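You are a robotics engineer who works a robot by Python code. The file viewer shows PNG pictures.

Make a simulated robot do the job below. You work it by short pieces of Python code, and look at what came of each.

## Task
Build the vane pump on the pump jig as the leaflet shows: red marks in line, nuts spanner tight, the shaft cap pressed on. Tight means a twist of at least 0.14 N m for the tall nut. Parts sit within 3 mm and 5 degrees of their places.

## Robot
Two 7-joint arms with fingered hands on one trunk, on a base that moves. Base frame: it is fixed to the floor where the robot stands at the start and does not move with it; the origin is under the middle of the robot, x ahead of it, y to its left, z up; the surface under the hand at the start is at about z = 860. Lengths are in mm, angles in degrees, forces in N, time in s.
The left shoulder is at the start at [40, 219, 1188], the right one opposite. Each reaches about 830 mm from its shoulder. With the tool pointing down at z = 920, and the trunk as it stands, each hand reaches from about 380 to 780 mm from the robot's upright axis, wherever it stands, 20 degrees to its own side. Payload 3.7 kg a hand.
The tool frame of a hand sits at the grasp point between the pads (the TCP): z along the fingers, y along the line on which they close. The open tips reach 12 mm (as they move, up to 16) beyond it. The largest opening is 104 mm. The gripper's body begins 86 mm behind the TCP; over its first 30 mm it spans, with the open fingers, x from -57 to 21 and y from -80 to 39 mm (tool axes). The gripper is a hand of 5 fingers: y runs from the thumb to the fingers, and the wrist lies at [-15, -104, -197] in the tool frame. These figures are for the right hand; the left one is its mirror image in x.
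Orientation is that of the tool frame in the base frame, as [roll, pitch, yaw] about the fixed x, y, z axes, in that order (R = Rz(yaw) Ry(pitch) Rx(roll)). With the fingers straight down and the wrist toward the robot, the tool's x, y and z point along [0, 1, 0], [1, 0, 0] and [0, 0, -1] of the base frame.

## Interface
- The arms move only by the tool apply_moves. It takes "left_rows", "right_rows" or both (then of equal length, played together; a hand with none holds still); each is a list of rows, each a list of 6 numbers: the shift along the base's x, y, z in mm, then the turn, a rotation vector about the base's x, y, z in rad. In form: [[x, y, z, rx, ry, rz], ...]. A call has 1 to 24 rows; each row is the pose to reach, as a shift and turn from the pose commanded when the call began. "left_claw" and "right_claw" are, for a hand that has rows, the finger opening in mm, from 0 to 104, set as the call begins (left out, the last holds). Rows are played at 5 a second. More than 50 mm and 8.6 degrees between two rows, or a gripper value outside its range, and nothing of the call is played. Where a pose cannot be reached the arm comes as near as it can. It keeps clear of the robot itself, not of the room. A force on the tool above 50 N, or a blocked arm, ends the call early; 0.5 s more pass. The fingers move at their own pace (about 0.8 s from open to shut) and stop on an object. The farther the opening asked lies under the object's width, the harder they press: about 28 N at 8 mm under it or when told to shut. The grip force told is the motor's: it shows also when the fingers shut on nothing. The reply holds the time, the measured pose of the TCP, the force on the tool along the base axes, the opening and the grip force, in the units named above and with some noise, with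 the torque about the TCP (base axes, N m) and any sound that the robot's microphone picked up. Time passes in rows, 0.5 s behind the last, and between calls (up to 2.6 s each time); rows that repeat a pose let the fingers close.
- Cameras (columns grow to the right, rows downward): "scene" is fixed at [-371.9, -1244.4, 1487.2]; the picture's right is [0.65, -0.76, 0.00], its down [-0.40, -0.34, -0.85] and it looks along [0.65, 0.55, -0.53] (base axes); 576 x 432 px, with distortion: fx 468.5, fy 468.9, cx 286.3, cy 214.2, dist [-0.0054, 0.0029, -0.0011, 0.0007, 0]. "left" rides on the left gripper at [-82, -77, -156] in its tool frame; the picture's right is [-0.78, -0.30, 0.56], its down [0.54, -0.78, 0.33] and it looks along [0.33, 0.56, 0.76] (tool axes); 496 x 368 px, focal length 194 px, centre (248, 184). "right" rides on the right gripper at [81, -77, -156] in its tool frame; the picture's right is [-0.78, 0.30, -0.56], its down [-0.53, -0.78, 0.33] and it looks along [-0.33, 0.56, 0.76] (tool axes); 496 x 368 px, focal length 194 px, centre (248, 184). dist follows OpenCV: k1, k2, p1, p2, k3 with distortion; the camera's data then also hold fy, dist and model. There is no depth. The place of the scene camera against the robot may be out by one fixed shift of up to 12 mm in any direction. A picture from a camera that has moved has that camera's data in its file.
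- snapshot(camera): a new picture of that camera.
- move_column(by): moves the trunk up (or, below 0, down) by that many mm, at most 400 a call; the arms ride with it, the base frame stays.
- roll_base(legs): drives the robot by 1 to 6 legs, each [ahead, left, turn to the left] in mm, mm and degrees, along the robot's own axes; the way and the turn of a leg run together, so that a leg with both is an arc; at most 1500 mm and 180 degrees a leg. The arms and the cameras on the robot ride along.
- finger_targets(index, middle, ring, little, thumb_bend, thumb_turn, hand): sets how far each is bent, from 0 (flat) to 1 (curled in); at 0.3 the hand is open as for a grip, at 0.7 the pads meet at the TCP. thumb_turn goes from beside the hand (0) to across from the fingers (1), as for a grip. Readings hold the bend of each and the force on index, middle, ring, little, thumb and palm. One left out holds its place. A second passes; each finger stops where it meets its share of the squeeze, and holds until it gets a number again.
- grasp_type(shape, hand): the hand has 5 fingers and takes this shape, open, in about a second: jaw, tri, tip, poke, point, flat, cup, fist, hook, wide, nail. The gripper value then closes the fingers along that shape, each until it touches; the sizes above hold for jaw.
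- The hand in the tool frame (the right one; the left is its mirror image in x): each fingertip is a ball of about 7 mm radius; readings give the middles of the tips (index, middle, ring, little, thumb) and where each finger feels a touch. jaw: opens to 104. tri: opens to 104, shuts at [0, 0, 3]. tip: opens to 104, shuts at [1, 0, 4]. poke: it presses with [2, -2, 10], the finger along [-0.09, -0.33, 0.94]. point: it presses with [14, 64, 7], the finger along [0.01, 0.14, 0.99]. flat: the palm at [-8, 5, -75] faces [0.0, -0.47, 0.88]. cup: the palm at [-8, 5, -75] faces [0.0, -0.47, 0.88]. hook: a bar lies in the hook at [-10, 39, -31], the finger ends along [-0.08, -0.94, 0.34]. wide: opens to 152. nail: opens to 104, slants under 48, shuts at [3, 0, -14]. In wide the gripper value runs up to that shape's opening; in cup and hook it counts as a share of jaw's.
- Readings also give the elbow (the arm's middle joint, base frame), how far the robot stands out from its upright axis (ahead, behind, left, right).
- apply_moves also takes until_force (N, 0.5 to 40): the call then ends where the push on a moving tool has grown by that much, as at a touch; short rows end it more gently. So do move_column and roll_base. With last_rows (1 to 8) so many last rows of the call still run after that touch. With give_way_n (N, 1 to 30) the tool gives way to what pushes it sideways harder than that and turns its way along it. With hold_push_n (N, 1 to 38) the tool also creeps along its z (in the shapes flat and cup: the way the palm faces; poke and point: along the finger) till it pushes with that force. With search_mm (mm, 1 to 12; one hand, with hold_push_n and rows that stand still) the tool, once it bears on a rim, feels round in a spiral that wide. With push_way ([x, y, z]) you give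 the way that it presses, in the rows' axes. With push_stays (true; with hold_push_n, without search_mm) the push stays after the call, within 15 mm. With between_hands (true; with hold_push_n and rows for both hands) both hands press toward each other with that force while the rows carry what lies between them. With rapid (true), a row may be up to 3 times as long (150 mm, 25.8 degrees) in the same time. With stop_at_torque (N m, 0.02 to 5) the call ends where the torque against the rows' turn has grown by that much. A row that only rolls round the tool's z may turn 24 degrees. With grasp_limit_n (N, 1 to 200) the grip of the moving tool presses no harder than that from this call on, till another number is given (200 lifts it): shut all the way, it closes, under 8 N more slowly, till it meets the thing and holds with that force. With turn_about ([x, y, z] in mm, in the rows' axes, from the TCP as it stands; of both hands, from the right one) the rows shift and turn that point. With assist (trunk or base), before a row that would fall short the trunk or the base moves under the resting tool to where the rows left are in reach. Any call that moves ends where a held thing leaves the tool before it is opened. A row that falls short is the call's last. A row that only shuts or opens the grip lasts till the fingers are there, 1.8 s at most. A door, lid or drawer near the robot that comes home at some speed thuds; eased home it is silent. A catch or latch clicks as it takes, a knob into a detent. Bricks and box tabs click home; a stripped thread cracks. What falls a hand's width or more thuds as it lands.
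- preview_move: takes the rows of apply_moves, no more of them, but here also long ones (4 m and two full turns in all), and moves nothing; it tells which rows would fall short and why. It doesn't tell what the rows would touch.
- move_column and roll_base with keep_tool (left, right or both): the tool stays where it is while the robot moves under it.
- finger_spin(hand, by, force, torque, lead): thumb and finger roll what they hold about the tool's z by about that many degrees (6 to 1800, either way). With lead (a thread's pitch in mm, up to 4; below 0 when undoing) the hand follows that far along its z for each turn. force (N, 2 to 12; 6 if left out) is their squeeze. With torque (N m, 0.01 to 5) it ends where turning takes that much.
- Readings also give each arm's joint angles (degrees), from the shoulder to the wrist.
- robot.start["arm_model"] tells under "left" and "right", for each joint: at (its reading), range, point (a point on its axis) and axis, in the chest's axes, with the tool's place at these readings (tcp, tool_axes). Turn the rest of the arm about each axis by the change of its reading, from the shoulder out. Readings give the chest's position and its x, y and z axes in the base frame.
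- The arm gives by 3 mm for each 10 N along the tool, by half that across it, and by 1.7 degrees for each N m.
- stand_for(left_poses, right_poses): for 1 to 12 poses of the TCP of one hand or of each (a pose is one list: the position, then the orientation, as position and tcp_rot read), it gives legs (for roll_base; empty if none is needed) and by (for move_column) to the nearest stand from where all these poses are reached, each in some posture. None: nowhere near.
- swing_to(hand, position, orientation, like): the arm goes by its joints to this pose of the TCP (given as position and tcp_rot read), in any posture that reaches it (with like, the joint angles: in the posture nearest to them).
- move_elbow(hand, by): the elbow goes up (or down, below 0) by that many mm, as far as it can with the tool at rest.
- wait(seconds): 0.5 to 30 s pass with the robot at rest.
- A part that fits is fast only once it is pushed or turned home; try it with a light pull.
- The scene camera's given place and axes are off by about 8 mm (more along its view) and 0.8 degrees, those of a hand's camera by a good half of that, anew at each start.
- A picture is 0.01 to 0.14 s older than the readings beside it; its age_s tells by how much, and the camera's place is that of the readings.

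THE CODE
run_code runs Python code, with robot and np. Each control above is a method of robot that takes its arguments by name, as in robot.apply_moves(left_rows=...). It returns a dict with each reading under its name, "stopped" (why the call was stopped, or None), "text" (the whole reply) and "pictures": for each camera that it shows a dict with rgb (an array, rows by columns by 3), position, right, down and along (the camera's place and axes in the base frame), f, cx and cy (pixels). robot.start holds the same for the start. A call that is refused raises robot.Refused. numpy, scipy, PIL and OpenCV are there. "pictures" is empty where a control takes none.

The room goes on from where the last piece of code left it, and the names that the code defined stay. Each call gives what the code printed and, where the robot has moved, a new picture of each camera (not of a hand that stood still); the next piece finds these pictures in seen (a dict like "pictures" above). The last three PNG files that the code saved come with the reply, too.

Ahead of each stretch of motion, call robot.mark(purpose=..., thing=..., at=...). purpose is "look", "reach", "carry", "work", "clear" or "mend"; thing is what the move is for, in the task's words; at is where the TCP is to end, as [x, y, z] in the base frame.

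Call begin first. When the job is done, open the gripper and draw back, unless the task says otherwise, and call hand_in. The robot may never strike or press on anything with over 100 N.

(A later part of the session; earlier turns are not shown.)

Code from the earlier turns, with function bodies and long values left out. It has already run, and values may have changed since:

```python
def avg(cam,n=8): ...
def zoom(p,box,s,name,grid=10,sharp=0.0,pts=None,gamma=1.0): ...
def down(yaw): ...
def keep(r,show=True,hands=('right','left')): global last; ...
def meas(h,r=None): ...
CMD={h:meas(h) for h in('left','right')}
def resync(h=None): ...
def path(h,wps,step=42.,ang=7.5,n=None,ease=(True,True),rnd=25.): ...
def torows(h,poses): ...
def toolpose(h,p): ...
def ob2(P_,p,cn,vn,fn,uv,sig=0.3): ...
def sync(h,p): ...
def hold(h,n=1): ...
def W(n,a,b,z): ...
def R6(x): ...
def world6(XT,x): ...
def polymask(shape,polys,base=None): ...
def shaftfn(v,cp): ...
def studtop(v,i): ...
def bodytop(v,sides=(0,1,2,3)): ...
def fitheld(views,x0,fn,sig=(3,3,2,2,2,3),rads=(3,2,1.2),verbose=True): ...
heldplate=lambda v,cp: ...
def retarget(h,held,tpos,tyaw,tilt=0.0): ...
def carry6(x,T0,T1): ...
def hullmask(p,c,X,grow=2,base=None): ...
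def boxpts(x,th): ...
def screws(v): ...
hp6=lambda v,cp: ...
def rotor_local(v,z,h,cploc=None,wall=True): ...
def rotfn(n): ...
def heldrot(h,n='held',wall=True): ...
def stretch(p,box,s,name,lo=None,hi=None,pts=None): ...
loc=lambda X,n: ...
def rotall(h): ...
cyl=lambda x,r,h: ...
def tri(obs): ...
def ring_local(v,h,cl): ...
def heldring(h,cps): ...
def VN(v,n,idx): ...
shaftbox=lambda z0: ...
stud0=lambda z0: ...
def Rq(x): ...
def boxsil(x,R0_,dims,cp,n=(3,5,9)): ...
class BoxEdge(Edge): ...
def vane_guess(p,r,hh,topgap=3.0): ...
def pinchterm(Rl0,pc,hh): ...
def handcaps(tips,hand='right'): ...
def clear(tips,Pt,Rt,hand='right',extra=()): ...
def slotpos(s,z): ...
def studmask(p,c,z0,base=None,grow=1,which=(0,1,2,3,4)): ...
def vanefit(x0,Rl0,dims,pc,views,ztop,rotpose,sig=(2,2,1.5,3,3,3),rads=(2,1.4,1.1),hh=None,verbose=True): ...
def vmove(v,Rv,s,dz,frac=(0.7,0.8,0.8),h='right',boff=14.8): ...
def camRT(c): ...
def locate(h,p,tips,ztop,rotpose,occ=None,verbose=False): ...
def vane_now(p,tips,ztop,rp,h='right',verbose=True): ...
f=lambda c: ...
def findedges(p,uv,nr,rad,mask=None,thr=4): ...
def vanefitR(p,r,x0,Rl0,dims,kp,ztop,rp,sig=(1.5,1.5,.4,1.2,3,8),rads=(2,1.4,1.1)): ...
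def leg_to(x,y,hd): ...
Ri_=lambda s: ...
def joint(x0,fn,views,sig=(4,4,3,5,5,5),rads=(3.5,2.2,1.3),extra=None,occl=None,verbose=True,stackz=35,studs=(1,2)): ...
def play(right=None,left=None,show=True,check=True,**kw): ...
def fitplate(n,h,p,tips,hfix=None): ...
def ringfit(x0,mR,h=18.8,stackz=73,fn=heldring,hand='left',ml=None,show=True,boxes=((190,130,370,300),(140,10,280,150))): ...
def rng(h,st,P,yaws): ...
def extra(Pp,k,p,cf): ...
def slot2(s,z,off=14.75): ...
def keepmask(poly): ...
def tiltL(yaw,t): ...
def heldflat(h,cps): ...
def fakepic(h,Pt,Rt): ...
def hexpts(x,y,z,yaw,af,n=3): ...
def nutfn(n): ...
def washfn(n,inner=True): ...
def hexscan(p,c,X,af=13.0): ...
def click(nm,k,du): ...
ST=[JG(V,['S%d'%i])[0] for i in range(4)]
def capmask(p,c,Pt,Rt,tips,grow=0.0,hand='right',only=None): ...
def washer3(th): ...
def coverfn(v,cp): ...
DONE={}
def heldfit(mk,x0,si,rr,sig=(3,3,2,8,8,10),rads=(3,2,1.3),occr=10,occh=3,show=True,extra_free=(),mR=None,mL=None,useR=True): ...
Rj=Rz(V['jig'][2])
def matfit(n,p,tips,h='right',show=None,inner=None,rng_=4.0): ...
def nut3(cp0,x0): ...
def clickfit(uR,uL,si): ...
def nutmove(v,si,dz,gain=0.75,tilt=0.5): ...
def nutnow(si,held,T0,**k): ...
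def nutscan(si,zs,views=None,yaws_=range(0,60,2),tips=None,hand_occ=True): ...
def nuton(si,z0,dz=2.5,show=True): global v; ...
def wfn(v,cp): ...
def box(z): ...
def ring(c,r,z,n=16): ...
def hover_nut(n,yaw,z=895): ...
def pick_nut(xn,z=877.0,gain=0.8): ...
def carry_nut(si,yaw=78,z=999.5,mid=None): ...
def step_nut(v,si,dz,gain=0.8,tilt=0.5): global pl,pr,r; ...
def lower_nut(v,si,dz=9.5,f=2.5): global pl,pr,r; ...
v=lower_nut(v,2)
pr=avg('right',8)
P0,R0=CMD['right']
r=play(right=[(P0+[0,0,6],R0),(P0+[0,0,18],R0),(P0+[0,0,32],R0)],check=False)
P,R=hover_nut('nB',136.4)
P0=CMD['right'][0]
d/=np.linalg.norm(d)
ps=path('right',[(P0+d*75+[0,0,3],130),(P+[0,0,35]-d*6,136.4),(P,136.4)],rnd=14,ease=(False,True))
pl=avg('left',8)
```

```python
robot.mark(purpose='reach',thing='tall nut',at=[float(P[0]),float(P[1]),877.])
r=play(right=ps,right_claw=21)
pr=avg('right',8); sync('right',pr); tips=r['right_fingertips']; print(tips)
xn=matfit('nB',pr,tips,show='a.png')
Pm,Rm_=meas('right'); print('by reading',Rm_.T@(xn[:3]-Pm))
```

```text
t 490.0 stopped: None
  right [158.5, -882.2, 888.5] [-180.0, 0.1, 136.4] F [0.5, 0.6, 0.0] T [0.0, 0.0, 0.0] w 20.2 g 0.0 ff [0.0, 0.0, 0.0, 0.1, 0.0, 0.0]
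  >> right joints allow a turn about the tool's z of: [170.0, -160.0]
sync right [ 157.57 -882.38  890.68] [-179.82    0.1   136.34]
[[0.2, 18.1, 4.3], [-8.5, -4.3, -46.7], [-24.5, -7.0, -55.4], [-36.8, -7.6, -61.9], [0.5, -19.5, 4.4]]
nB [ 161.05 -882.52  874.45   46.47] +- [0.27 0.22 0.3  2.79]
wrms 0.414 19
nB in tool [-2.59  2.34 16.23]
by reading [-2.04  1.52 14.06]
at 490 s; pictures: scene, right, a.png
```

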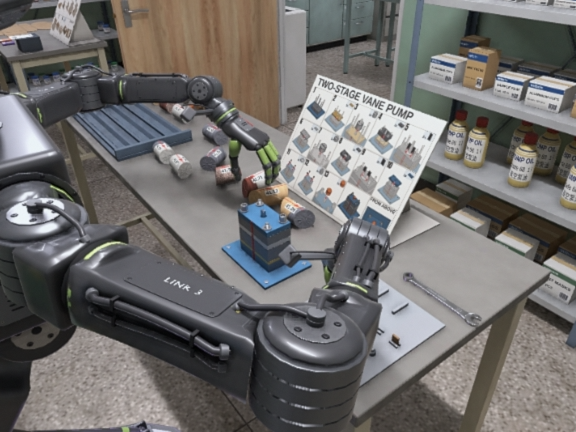

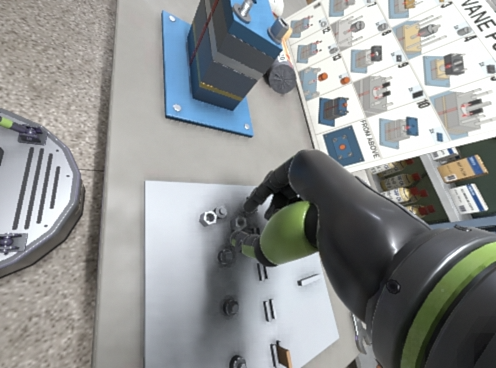

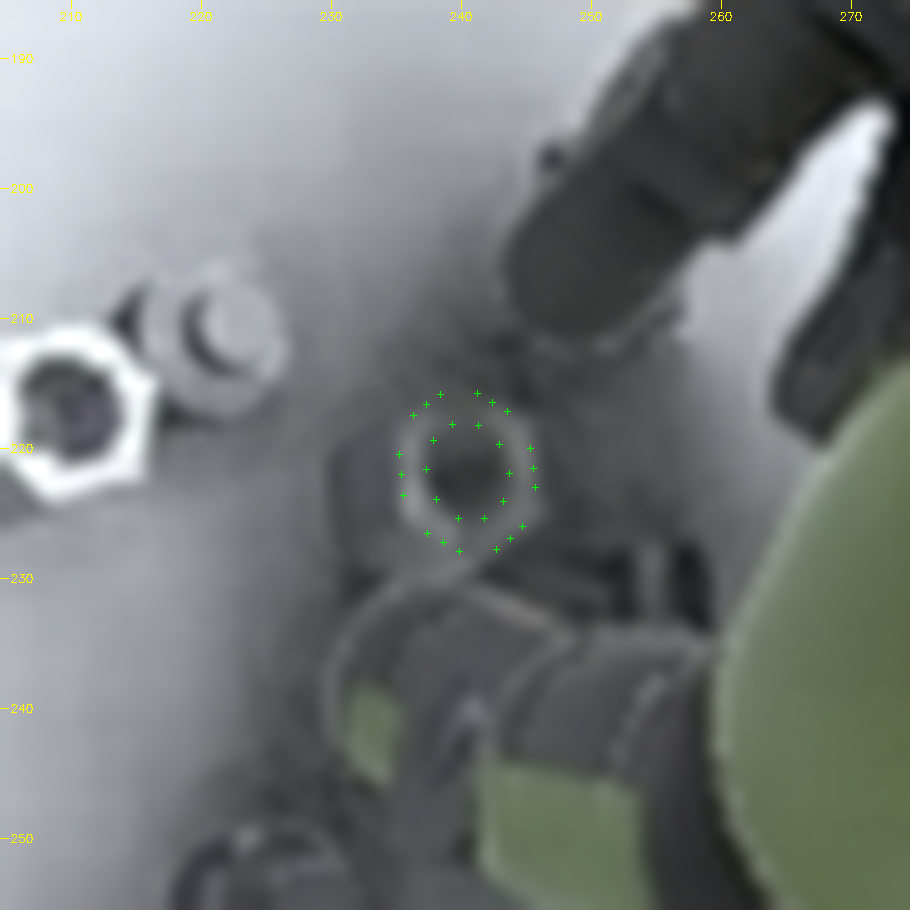

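```python
def tool_ray(xn):
    Pt,Rt=toolpose('right',pr); Pm,_=meas('right'); t=Rt.T@(xn[:3]-Pt); cpos=np.array([81,-77,-156.]); z=0.3*t[2]+0.7*(Pm[2]-xn[2])
    return cpos+(t-cpos)*(z+156)/(t[2]+156)
def pick_nut(xn,top=2.7,gain=0.85):
    t=tool_ray(xn); print('nut in tool',t)
    P0,R0=CMD['right']; d=R0@np.array([t[0]-0.7,t[1]+0.7,0])*gain; d[2]=0; dz=t[2]-top
    ps=[(P0+d-[0,0,k],R0) for k in (0.15*dz,0.6*dz,0.88*dz,dz)]
    return play(right=ps,check=False,until_force=4)
r=pick_nut(xn)
pr=avg('right',6); print(toolpose('right',pr)[0],r.get('right_touch'))
zoom(pr,(205,185,285,255),11,'a.png',gamma=0.6)
```

```text
nut in tool [-1.85  1.64 14.71]
t 491.2 stopped: None
  right [162.8, -881.7, 881.1] [-180.0, 0.1, 136.4] F [0.0, -0.1, -1.0] T [0.02, 0.01, 0.01] w 20.2 g 0.1 ff [0.0, 0.0, 0.0, 0.1, 0.1, 0.0]
  >> right joints allow a turn about the tool's z of: [170.0, -160.0]
[ 163.25 -881.66  880.8 ] None
at 491 s; pictures: scene, right, a.png
```

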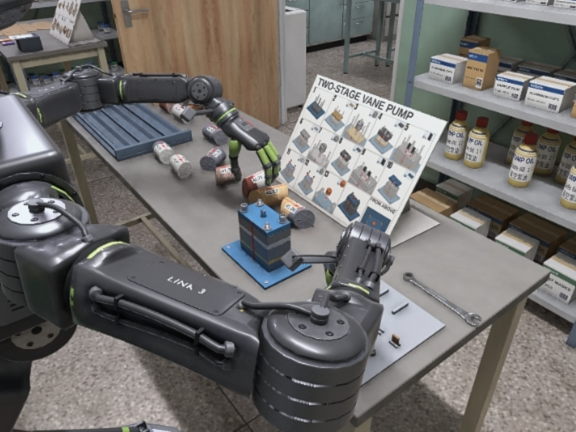

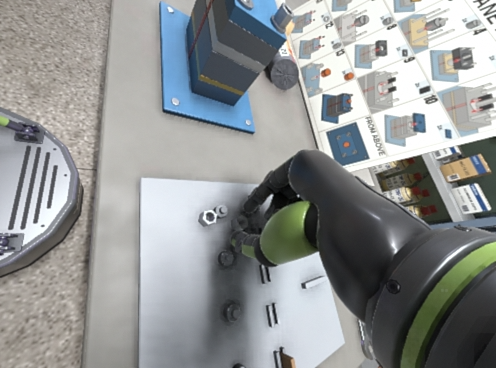

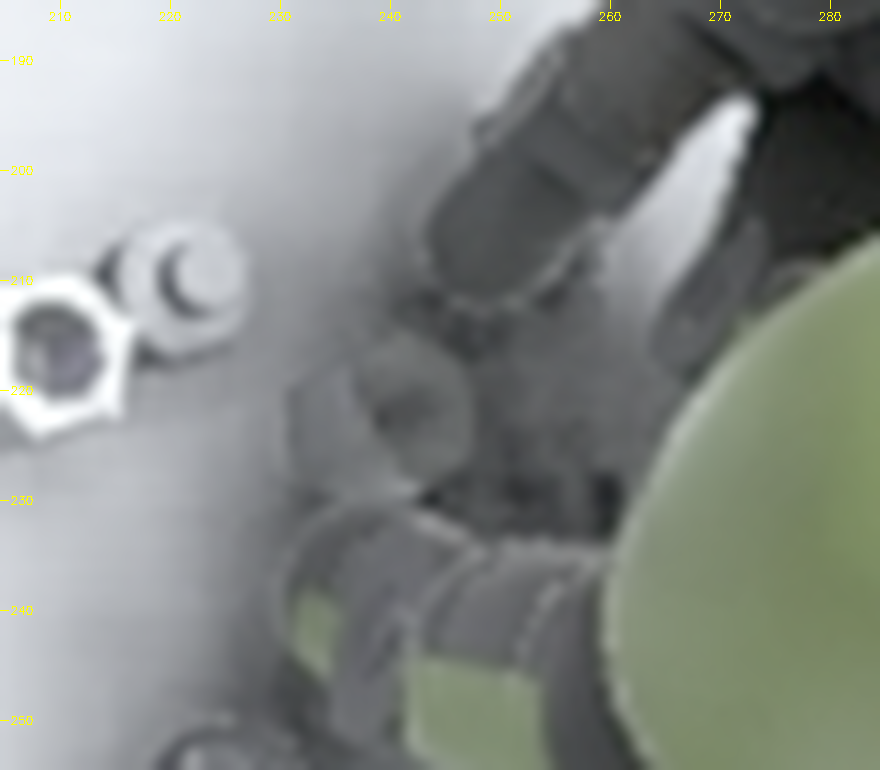

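```python
sync('right',pr); P0,R0=CMD['right']
r=play(right=[(P0-[0,0,2.4],R0),(P0-[0,0,3.6],R0)],check=False)
if r['right_position'][2]<878.3:
    r=play(right=hold('right',2),right_claw=0,grasp_limit_n=7,check=False)
pr=avg('right',6); print(toolpose('right',pr)[0],r['right_fingertips'],r.get('right_touch'))
zoom(pr,(205,185,285,255),11,'a.png',gamma=0.6)
```

```text
sync right [ 163.25 -881.66  880.8 ] [-179.85    0.01  136.38]
t 492.1 stopped: None
  right [161.7, -881.8, 877.8] [-180.0, 0.0, 136.4] F [-0.1, 0.3, 1.4] T [0.02, 0.03, 0.0] w 22.8 g 0.1 ff [1.4, 0.1, 0.0, 0.1, 0.1, 0.0]
  >> right joints allow a turn about the tool's z of: [170.0, -160.0]
t 493.6 stopped: None
  right [161.8, -882.1, 877.9] [-180.0, 0.1, 136.4] F [-0.1, 0.3, 0.7] T [0.02, -0.08, -0.03] w 9.2 g 7.2 ff [8.0, 0.0, 0.0, 0.0, 6.2, 0.0]
  >> right joints allow a turn about the tool's z of: [170.0, -160.0]
[ 162.9  -882.03  877.51] [[0.0, 10.5, 4.7], [-7.5, -4.5, -52.6], [-24.8, -6.5, -61.2], [-35.6, -8.4, -66.9], [-0.3, -12.8, 2.6]] [[1.8, 6.7, 6.2], None, None, None, [0.8, -8.6, 3.5]]
at 494 s; pictures: scene, right, a.png
```

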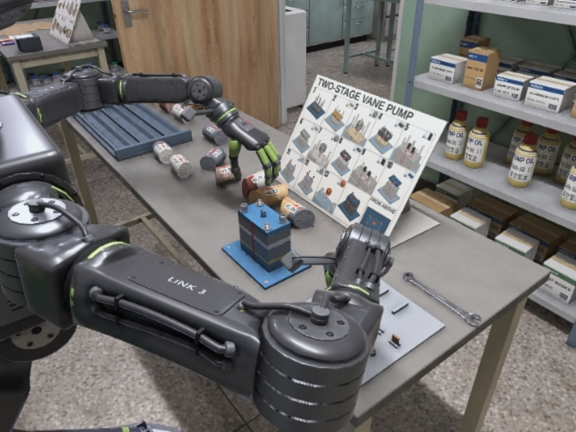

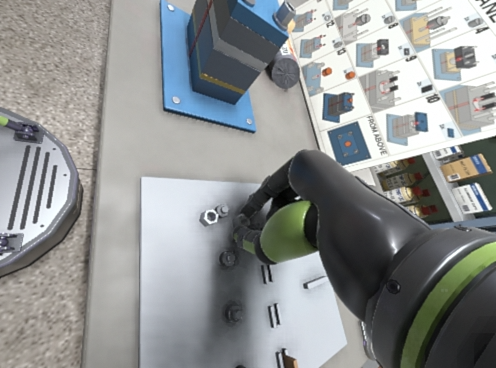

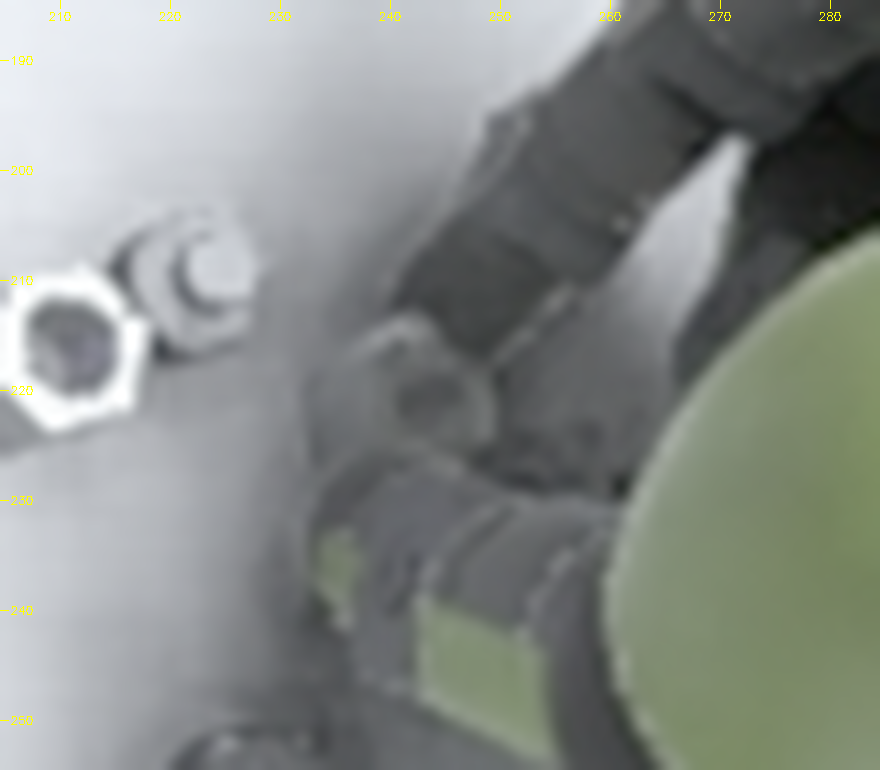

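```python
def clr(tips,Pt,Rt,obs):
    out=[]
    for n,a,b,rr0 in handcaps(tips,'right'):
        X=Pt+(a+np.linspace(0,1,15)[:,None]*(b-a))@Rt.T
        for m,c,rr in obs:
            dh=np.maximum(np.linalg.norm(X[:,:2]-c[:2],axis=1)-rr,0); dz=np.maximum(X[:,2]-c[2],0)
            out.append((round(float(np.min(np.hypot(dh,dz))-rr0),1),n,m))
    return sorted(out)[:2]
tp=[[5.7,14.8,4.1],[-9.4,-2.1,-50.4],[-25.4,-4.7,-58.9],[-36.7,-7.2,-65.0],[-5.0,-15.9,3.0]]
tp2=[[0.2,18.1,4.3],[-8.5,-4.3,-46.7],[-24.5,-7.0,-55.4],[-36.8,-7.6,-61.9],[0.5,-19.5,4.4]]
for si,o in ((1,2),(3,0)):
    for yw in (58,68,78,88,98,108):
        obs=[('nut',np.r_[ST[o][:2],981],7.5),('shaft',np.r_[192.7,-677.8,980],4.5)]
        print(si,yw,clr(tp,np.r_[ST[si][:2],982],down(yw),obs),clr(tp2,np.r_[ST[si][:2],982],down(yw),obs))
print(handcaps(tp2,'right')[:3],handcaps(tp2,'right')[-3:])
```

```text
1 58 [(4.2, 'f0d', 'nut'), (6.8, 'f0m', 'nut')] [(4.6, 'f0d', 'nut'), (7.4, 'f0m', 'nut')]
1 68 [(4.4, 'f0d', 'nut'), (6.7, 'f0m', 'nut')] [(2.9, 'f0d', 'nut'), (6.7, 'f0m', 'nut')]
1 78 [(5.9, 'f0d', 'nut'), (7.5, 'f0m', 'nut')] [(2.6, 'f0d', 'nut'), (6.7, 'f0m', 'nut')]
1 88 [(8.4, 'f0d', 'nut'), (9.5, 'f0m', 'nut')] [(3.9, 'f0d', 'nut'), (7.4, 'f0m', 'nut')]
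1 98 [(11.7, 'f0d', 'nut'), (12.6, 'f0m', 'nut')] [(6.4, 'f0d', 'nut'), (9.6, 'f0m', 'nut')]
1 108 [(15.3, 'f0d', 'nut'), (15.3, 'f0m', 'shaft')] [(9.6, 'f0d', 'nut'), (12.9, 'f0m', 'nut')]
3 58 [(5.0, 'td', 'nut'), (29.9, 'td', 'shaft')] [(4.9, 'td', 'nut'), (30.4, 'tb', 'nut')]
3 68 [(4.8, 'td', 'nut'), (27.0, 'td', 'shaft')] [(2.7, 'td', 'nut'), (29.8, 'tb', 'nut')]
3 78 [(5.7, 'td', 'nut'), (24.2, 'td', 'shaft')] [(1.7, 'td', 'nut'), (29.6, 'td', 'shaft')]
3 88 [(7.5, 'td', 'nut'), (21.7, 'td', 'shaft')] [(2.2, 'td', 'nut'), (26.1, 'td', 'shaft')]
3 98 [(10.0, 'td', 'nut'), (19.2, 'td', 'shaft')] [(4.0, 'td', 'nut'), (22.6, 'td', 'shaft')]
3 108 [(13.0, 'td', 'nut'), (17.1, 'td', 'shaft')] [(6.8, 'td', 'nut'), (19.1, 'td', 'shaft')]
[('f0p', array([ 12.,  30., -78.]), array([  6.44,  36.89, -39.23]), 8), ('f0m', array([  6.44,  36.89, -39.23]), array([  2.62,  29.29, -12.59]), 7), ('f0d', array([  2.62,  29.29, -12.59]), array([ 0.2, 18.1,  4.3]), 6)] [('tb', array([  3., -42., -85.]), array([  1.88, -37.88, -44.77]), 16), ('td', array([  1.88, -37.88, -44.77]), array([  0.5, -19.5,   4.4]), 7.5), ('palm', array([ 12.,  15., -88.]), array([-46.,  15., -86.]), 11)]
at 494 s; pictures: none, as the robot has not moved
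```

```python
resync('right')
ps=carry_nut(1,yaw=88,z=1000.5)
for p_,R_ in ps: print(np.round(p_,1),round(np.degrees(np.arctan2(R_[1,0],R_[0,0])),1))
robot.mark(purpose='carry',thing='tall nut',at=[float(ST[1][0]),float(ST[1][1]),987.])
r=play(right=ps)
pr=avg('right',8); pl=avg('left',8); print(r['right_fingertips'],r['right_touch']); sync('right',pr)
Pt,Rt=toolpose('right',pr)
x0=np.r_[Pt+Rt@np.array([0.8,-0.5,2.5]),0,0,-2]
v=heldfit(nut3,x0,1,r,sig=(2,2,2,8,8,10),rads=(2.5,1.8,1.3,1.1),occr=8.5,occh=12)
x=v['held']; print('nut bottom rel',Rj.T@(x[:3]+R6(x)@np.array([0,0,-12.])-ST[1]))
```

```text
[ 161.8 -882.1  881.9] 136.4
[ 161.8 -882.1  891.9] 136.4
[ 162.  -875.1  925.3] 134.2
[ 162.5 -853.1  948.8] 127.3
[ 163.1 -831.1  972.2] 120.3
[ 163.6 -809.1  995.6] 113.4
[ 164.2 -786.3 1015.2] 106.5
[ 164.8 -759.6 1016. ] 99.5
[ 165.5 -732.8 1016. ] 92.6
[ 165.9 -716.  1010.7] 88.3
[ 166.  -715.  1000.5] 88.0
t 496.8 stopped: None
  right [167.2, -715.3, 1001.0] [179.9, -0.1, 88.3] F [-0.3, 0.2, -1.0] T [0.01, 0.01, 0.01] w 9.2 g 7.4 ff [6.3, 0.0, 0.0, 0.0, 6.2, 0.1]
  >> right joints allow a turn about the tool's z of: [130.0, -230.0]
[[0.0, 10.5, 4.7], [-8.0, -2.5, -59.1], [-26.5, -5.8, -65.6], [-36.8, -4.8, -70.3], [-0.3, -12.8, 2.6]] [[0.7, 5.3, 3.9], None, None, None, [1.7, -8.4, 3.1]]
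sync right [ 167.83 -713.81 1001.28] [179.91  -0.09  88.39]
held [ 165.71 -711.77 1000.26   -2.26    4.24  -11.33] +- [0.17 0.37 0.26 1.4  1.34 2.6 ]
vw0 [-0.01 -0.09 -0.08  0.3   0.35 -0.29 -0.    0.   -0.  ] +- [0.08 0.08 0.07 0.33 0.35 0.39 0.   0.   0.  ]
vw1 [ 0.02 -0.05 -0.   -1.09 -0.14 -0.06 -0.    0.    0.  ] +- [0.07 0.07 0.06 0.3  0.3  0.32 0.   0.   0.  ]
wrms 0.521 265
rel stud 1 (a,b,z) [-0.25  2.18 21.28] tilt(a,b axes) [-2.31  4.21 -0.  ] in tool [ 1.98 -2.19  1.02]
nut bottom rel [-1.13  1.69  9.32]
at 497 s; pictures: scene, right, a.png, b.png
```

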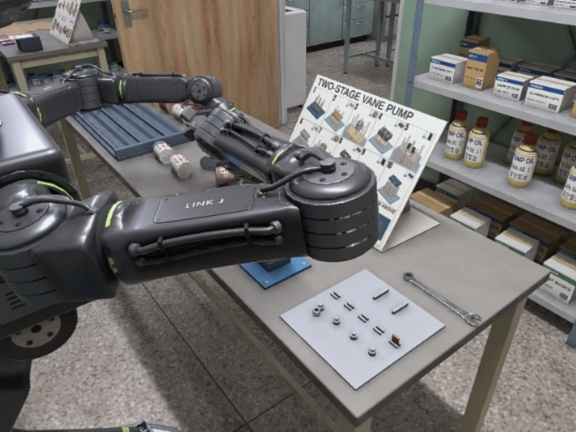

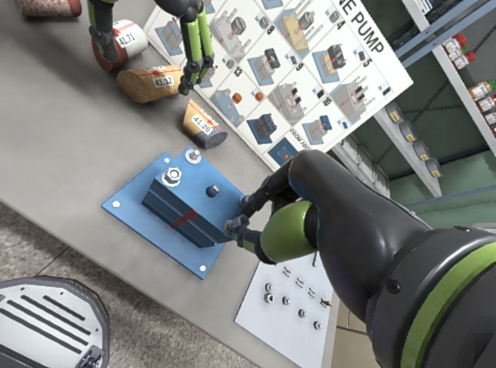

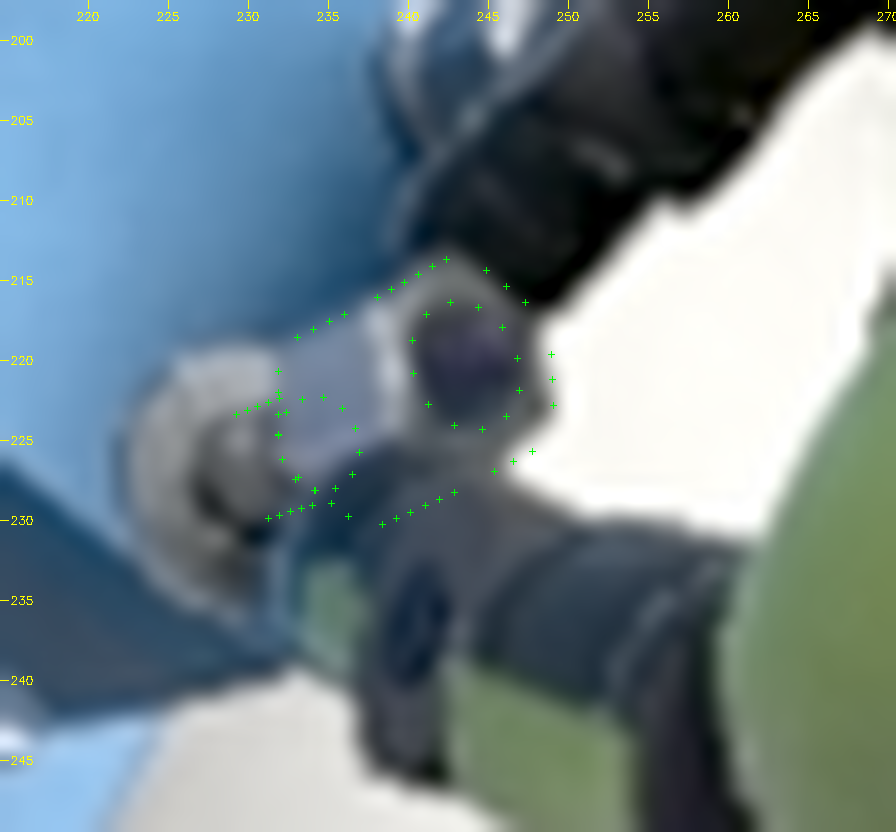

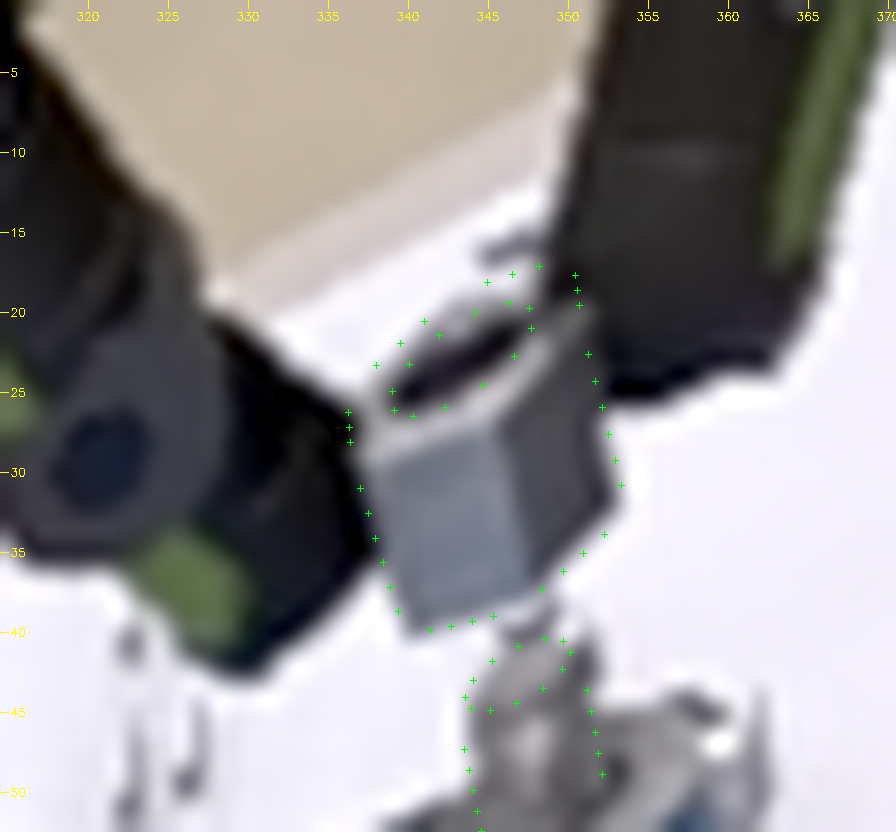

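```python
v=step_nut(v,1,3.0,gain=0.85,tilt=0.5)
```

```text
nut bottom rel [-1.13  1.69  9.32]
t 497.5 stopped: None
  right [166.7, -717.6, 995.5] [177.7, -1.0, 88.0] F [-0.7, 0.0, -0.7] T [0.01, -0.02, 0.0] w 9.2 g 7.5 ff [6.1, 0.0, 0.1, 0.0, 6.2, 0.0]
  >> right joints allow a turn about the tool's z of: [100.0, -230.0]
sync right [ 166.3  -716.98  996.22] [177.8   -0.9   88.12]
held [ 163.91 -714.07  994.14   -1.66    0.7    -7.8 ] +- [0.16 0.29 0.24 1.27 1.15 2.14]
vw0 [-0.02 -0.1  -0.03 -1.04  0.55  0.31  0.    0.   -0.  ] +- [0.08 0.08 0.07 0.34 0.35 0.38 0.   0.   0.  ]
vw1 [ 0.05  0.   -0.01 -1.16 -0.17  0.08 -0.    0.    0.  ] +- [0.07 0.07 0.06 0.3  0.3  0.32 0.   0.   0.  ]
wrms 0.541 262
rel stud 1 (a,b,z) [-1.52 -0.44 15.16] tilt(a,b axes) [-1.7   0.58  0.  ] in tool [ 2.8  -2.57  2.03]
nut bottom rel [-1.65 -0.8   3.17]
at 497 s; pictures: scene, right, a.png, b.png
```

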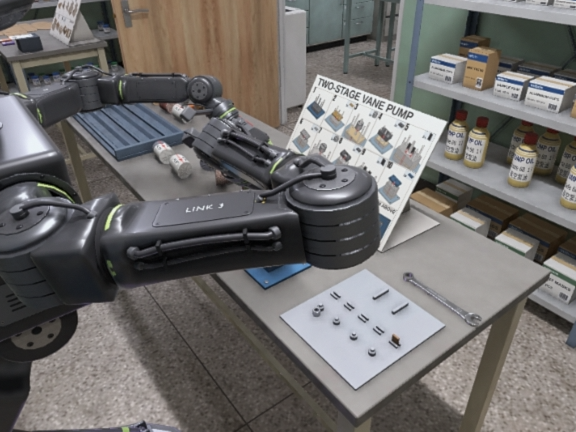

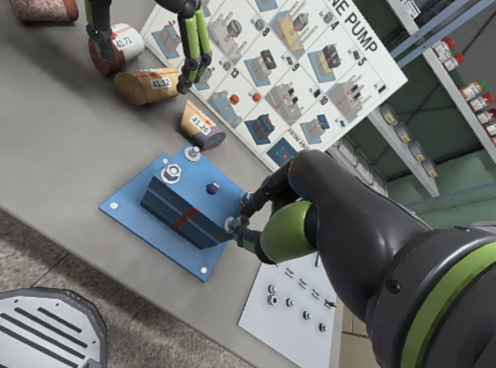

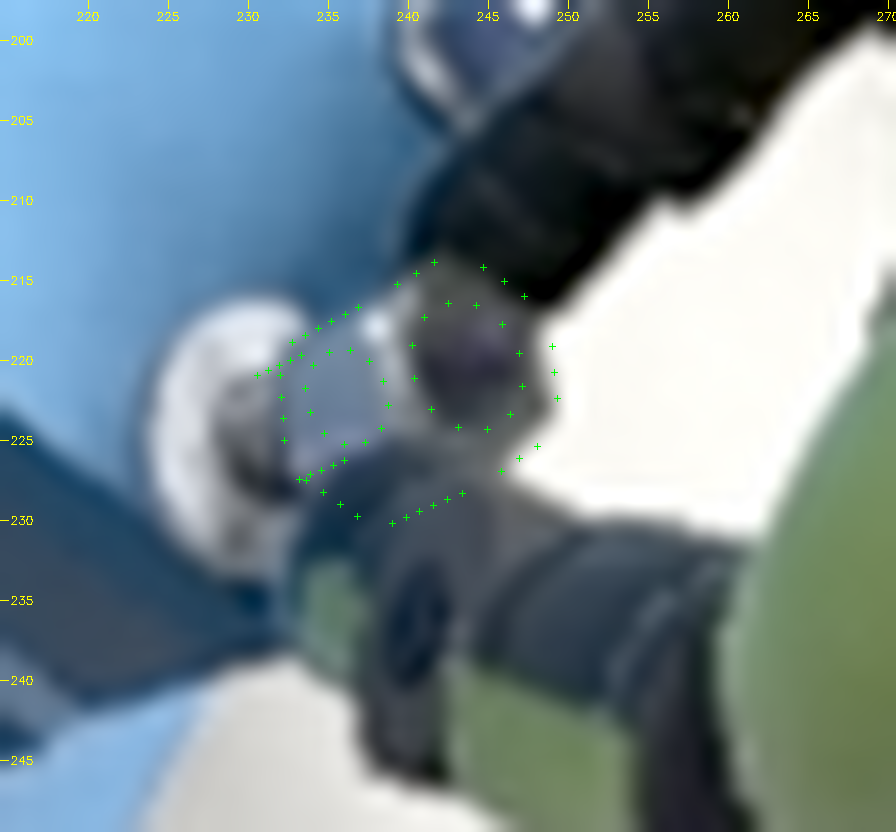

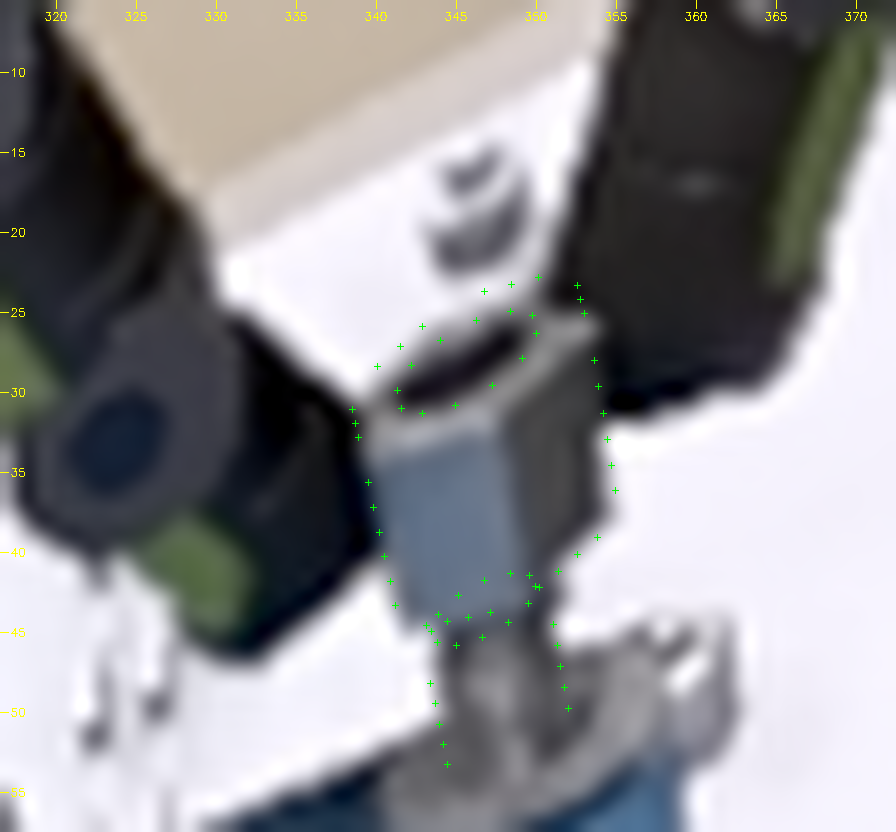

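```python
v=step_nut(v,1,1.3,gain=0.85,tilt=0.0)
```

```text
nut bottom rel [-1.65 -0.8   3.17]
t 498.1 stopped: None
  right [168.1, -715.9, 992.2] [178.0, -0.8, 88.0] F [-0.1, 0.0, 0.2] T [-0.01, 0.02, 0.03] w 9.2 g 7.1 ff [6.2, 0.0, 0.0, 0.0, 6.3, 0.1]
  >> right joints allow a turn about the tool's z of: [100.0, -230.0]
sync right [ 168.69 -716.14  993.73] [177.9   -1.01  88.09]
held [ 165.77 -713.33  991.4    -1.6    -0.27   -7.01] +- [0.17 0.29 0.24 1.29 1.14 2.15]
vw0 [ 0.01 -0.03 -0.07 -1.39  1.05  0.47  0.    0.   -0.  ] +- [0.08 0.08 0.07 0.32 0.35 0.38 0.   0.   0.  ]
vw1 [ 0.07 -0.05  0.02 -1.18  0.06 -0.23 -0.    0.    0.  ] +- [0.07 0.07 0.06 0.3  0.3  0.32 0.   0.   0.  ]
wrms 0.521 258
rel stud 1 (a,b,z) [ 0.14  0.66 12.42] tilt(a,b axes) [-1.57 -0.41 -0.  ] in tool [ 2.66 -3.1   2.26]
nut bottom rel [0.23 0.33 0.43]
at 498 s; pictures: scene, a.png, b.png
```

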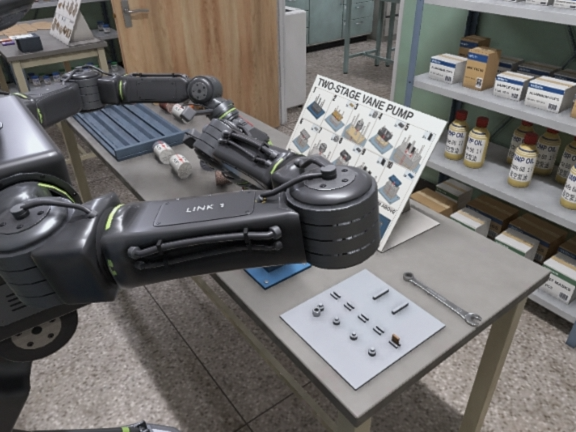

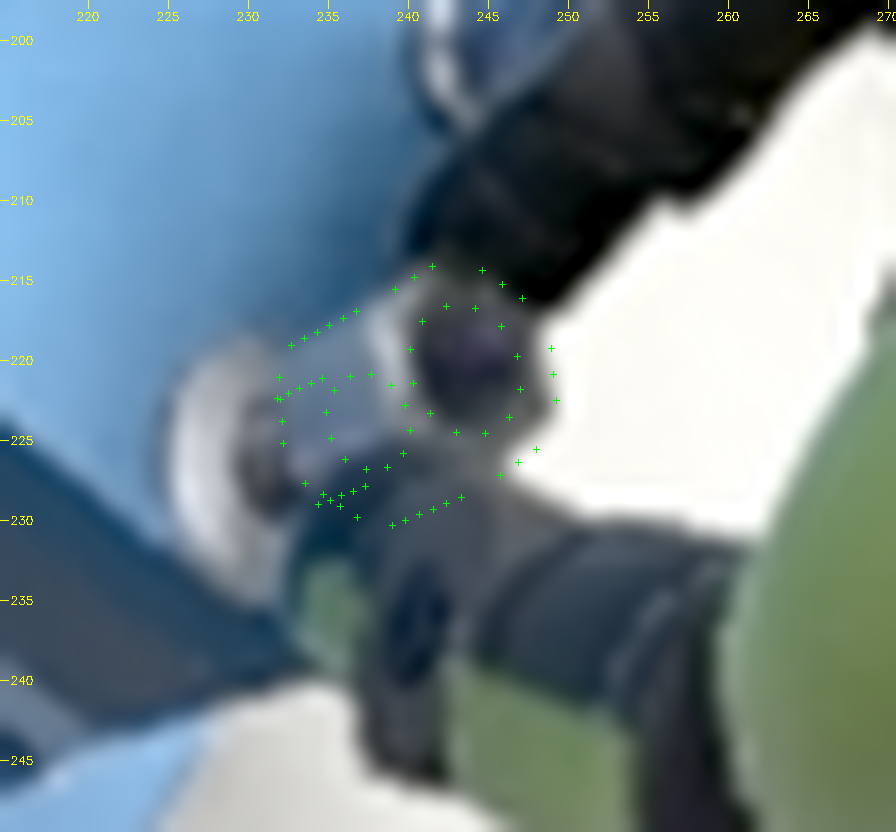

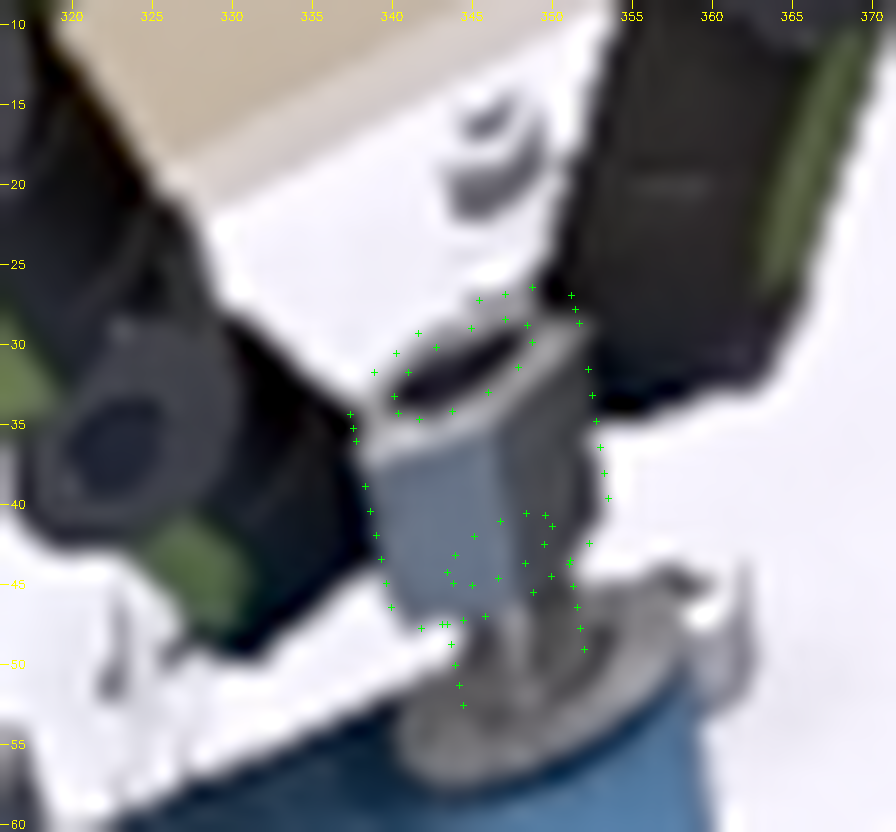

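```python
v=lower_nut(v,1,dz=9); print(r['right_fingertips'],r['right_touch'])
```

```text
t 499.6 stopped: stopped in row 5 (right hand): the force on the tool changed by as much as was asked; the commanded pose now lies on the row's line, as far along as the tool got
  right [168.8, -716.0, 988.3] [178.0, -0.9, 88.1] F [-1.2, 0.5, 0.0] T [-0.02, 0.02, -0.01] w 9.2 g 6.6 ff [5.9, 0.0, 0.1, 0.0, 7.5, 0.1]
  >> right joints allow a turn about the tool's z of: [100.0, -230.0] | stopped in row 5 (right hand): the force on the tool changed by as much as was asked; the commanded pose now lies on the row's line, as far along as the tool got
sync right [ 168.52 -719.    988.79] [177.91  -0.81  88.21]
held [ 165.18 -713.79  985.81    0.2    -0.53   -6.07] +- [0.17 0.29 0.25 1.23 1.19 2.15]
vw0 [-0.01 -0.21  0.09 -2.14  0.48  0.22 -0.    0.   -0.  ] +- [0.09 0.08 0.07 0.33 0.35 0.37 0.   0.   0.  ]
vw1 [ 0.02 -0.06  0.01 -1.21 -0.1  -0.19 -0.    0.   -0.  ] +- [0.07 0.07 0.06 0.3  0.31 0.32 0.   0.   0.  ]
wrms 0.59 244
rel stud 1 (a,b,z) [-0.34  0.09  6.84] tilt(a,b axes) [ 0.25 -0.51 -0.  ] in tool [ 5.05 -3.61  2.91]
nut bottom rel [-0.24  0.15 -5.16]
[[1.6, 9.3, 3.6], [-8.0, -2.5, -59.1], [-26.5, -5.8, -65.6], [-36.8, -4.8, -70.3], [1.2, -14.0, 3.3]] [[0.7, 5.5, 4.3], None, None, None, [1.1, -8.3, 3.5]]
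at 500 s; pictures: scene, right, a.png, b.png
```

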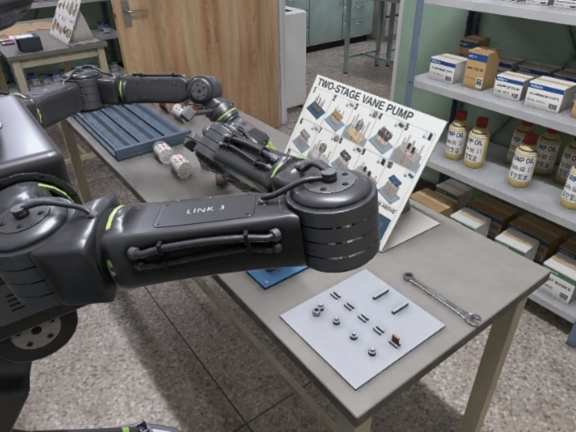

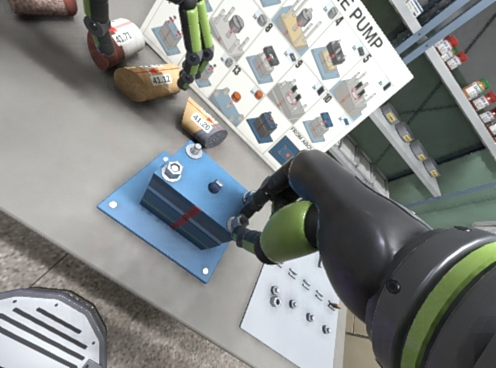

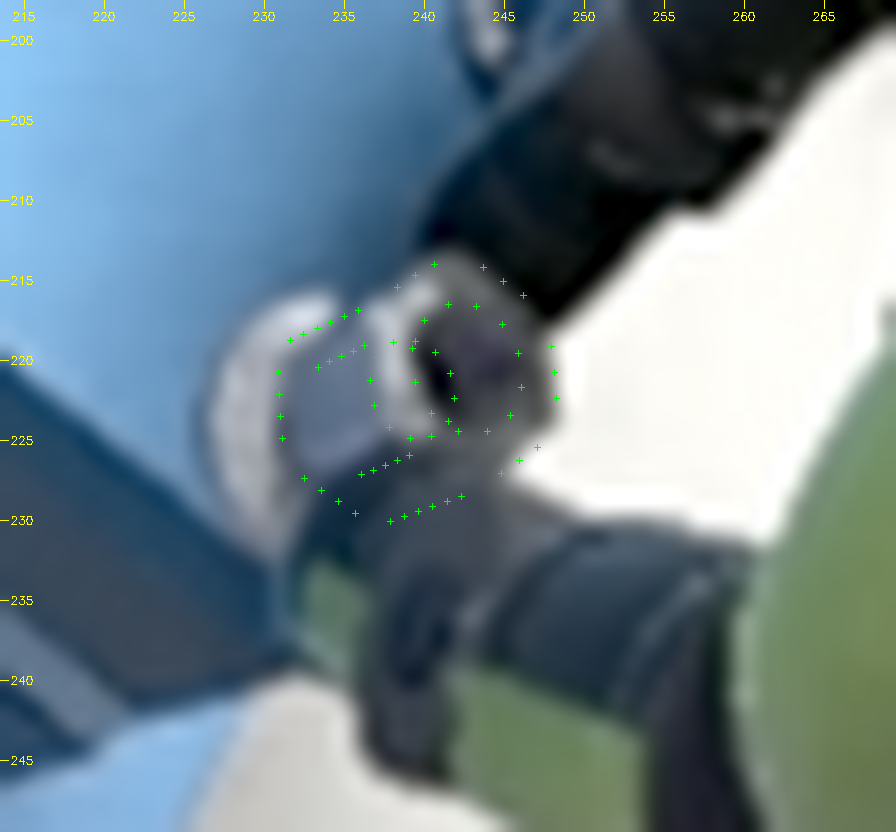

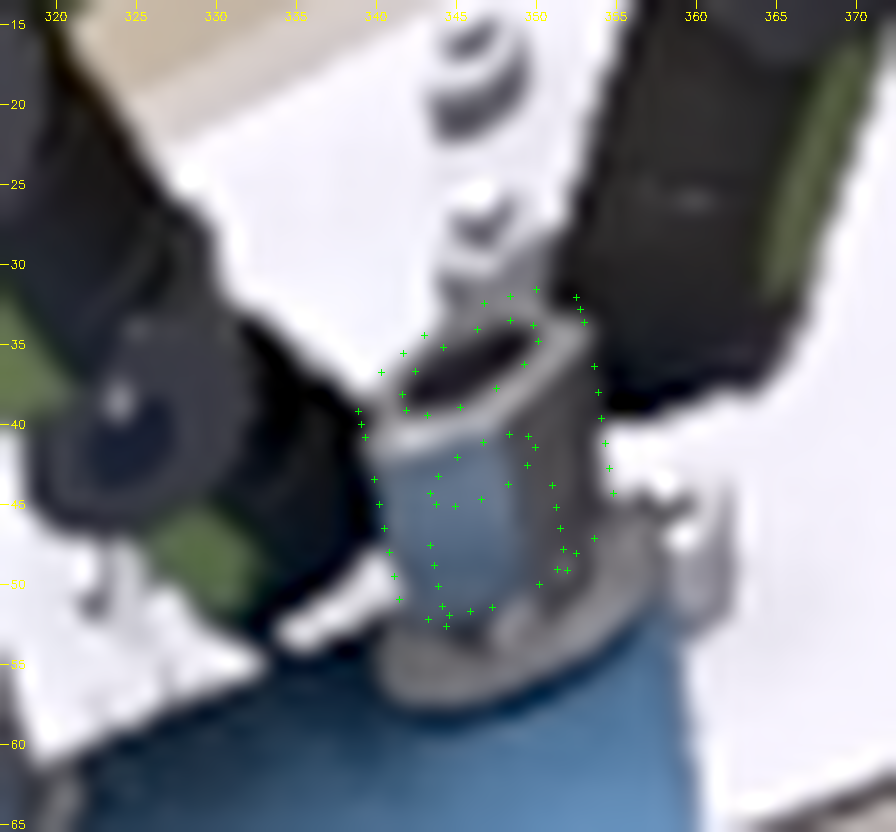

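```python
robot.mark(purpose='work',thing='tall nut',at=[float(ST[1][0]),float(ST[1][1]),983.])
r=keep(robot.finger_spin(hand='right',by=1260,force=6,lead=1.25),hands=('right',))
print(r['text'][-130:], r['right_fingertips'], r.get('right_touch'))
pr=avg('right',8); pl=avg('left',8); sync('right',pr)
x=nuton(1,981.5,dz=3)
```

```text
t 558.9 stopped: None
  right [169.8, -717.1, 982.7] [178.0, -0.9, 88.1] F [0.1, 0.0, 0.2] T [-0.01, 0.03, 0.04] w 18.8 g 0.1 ff [0.0, 0.1, 0.0, 0.1, 0.0, 0.1]
.6]
chest axes: [[0.9758, -0.2189, -0.0025], [0.2189, 0.9758, -0.0003], [0.0025, -0.0003, 1.0]]
fingers rolled: 1255.0
strokes: 30 [[4.0, 14.3, 4.0], [-8.4, -3.3, -51.2], [-25.9, -6.0, -59.6], [-36.0, -5.9, -64.9], [-1.6, -17.0, 2.8]] None
sync right [ 169.66 -717.62  982.91] [177.89  -0.88  88.06]
scan 15.32 981.3 54
held [ 165.48 -713.79  981.02    0.09    0.5    52.34] +- [0.14 0.23 0.21 0.63 0.61 2.09]
vw0 [-0.05 -0.18 -0.06 -0.59  0.32 -0.06 -0.    0.   -0.  ] +- [0.08 0.08 0.07 0.32 0.34 0.34 0.   0.   0.  ]
vw1 [ 0.01 -0.03  0.04 -1.23 -0.25 -0.01 -0.    0.    0.  ] +- [0.07 0.07 0.06 0.3  0.31 0.32 0.   0.   0.  ]
wrms 0.609 254
rel stud 1 (a,b,z) [-0.05  0.16  2.04] tilt(a,b axes) [-0.41  0.3   0.  ] in tool [ 3.65 -4.37  1.79]
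nut top 981.02 yaw 52.3
at 559 s; pictures: scene, right, a.png, b.png
```

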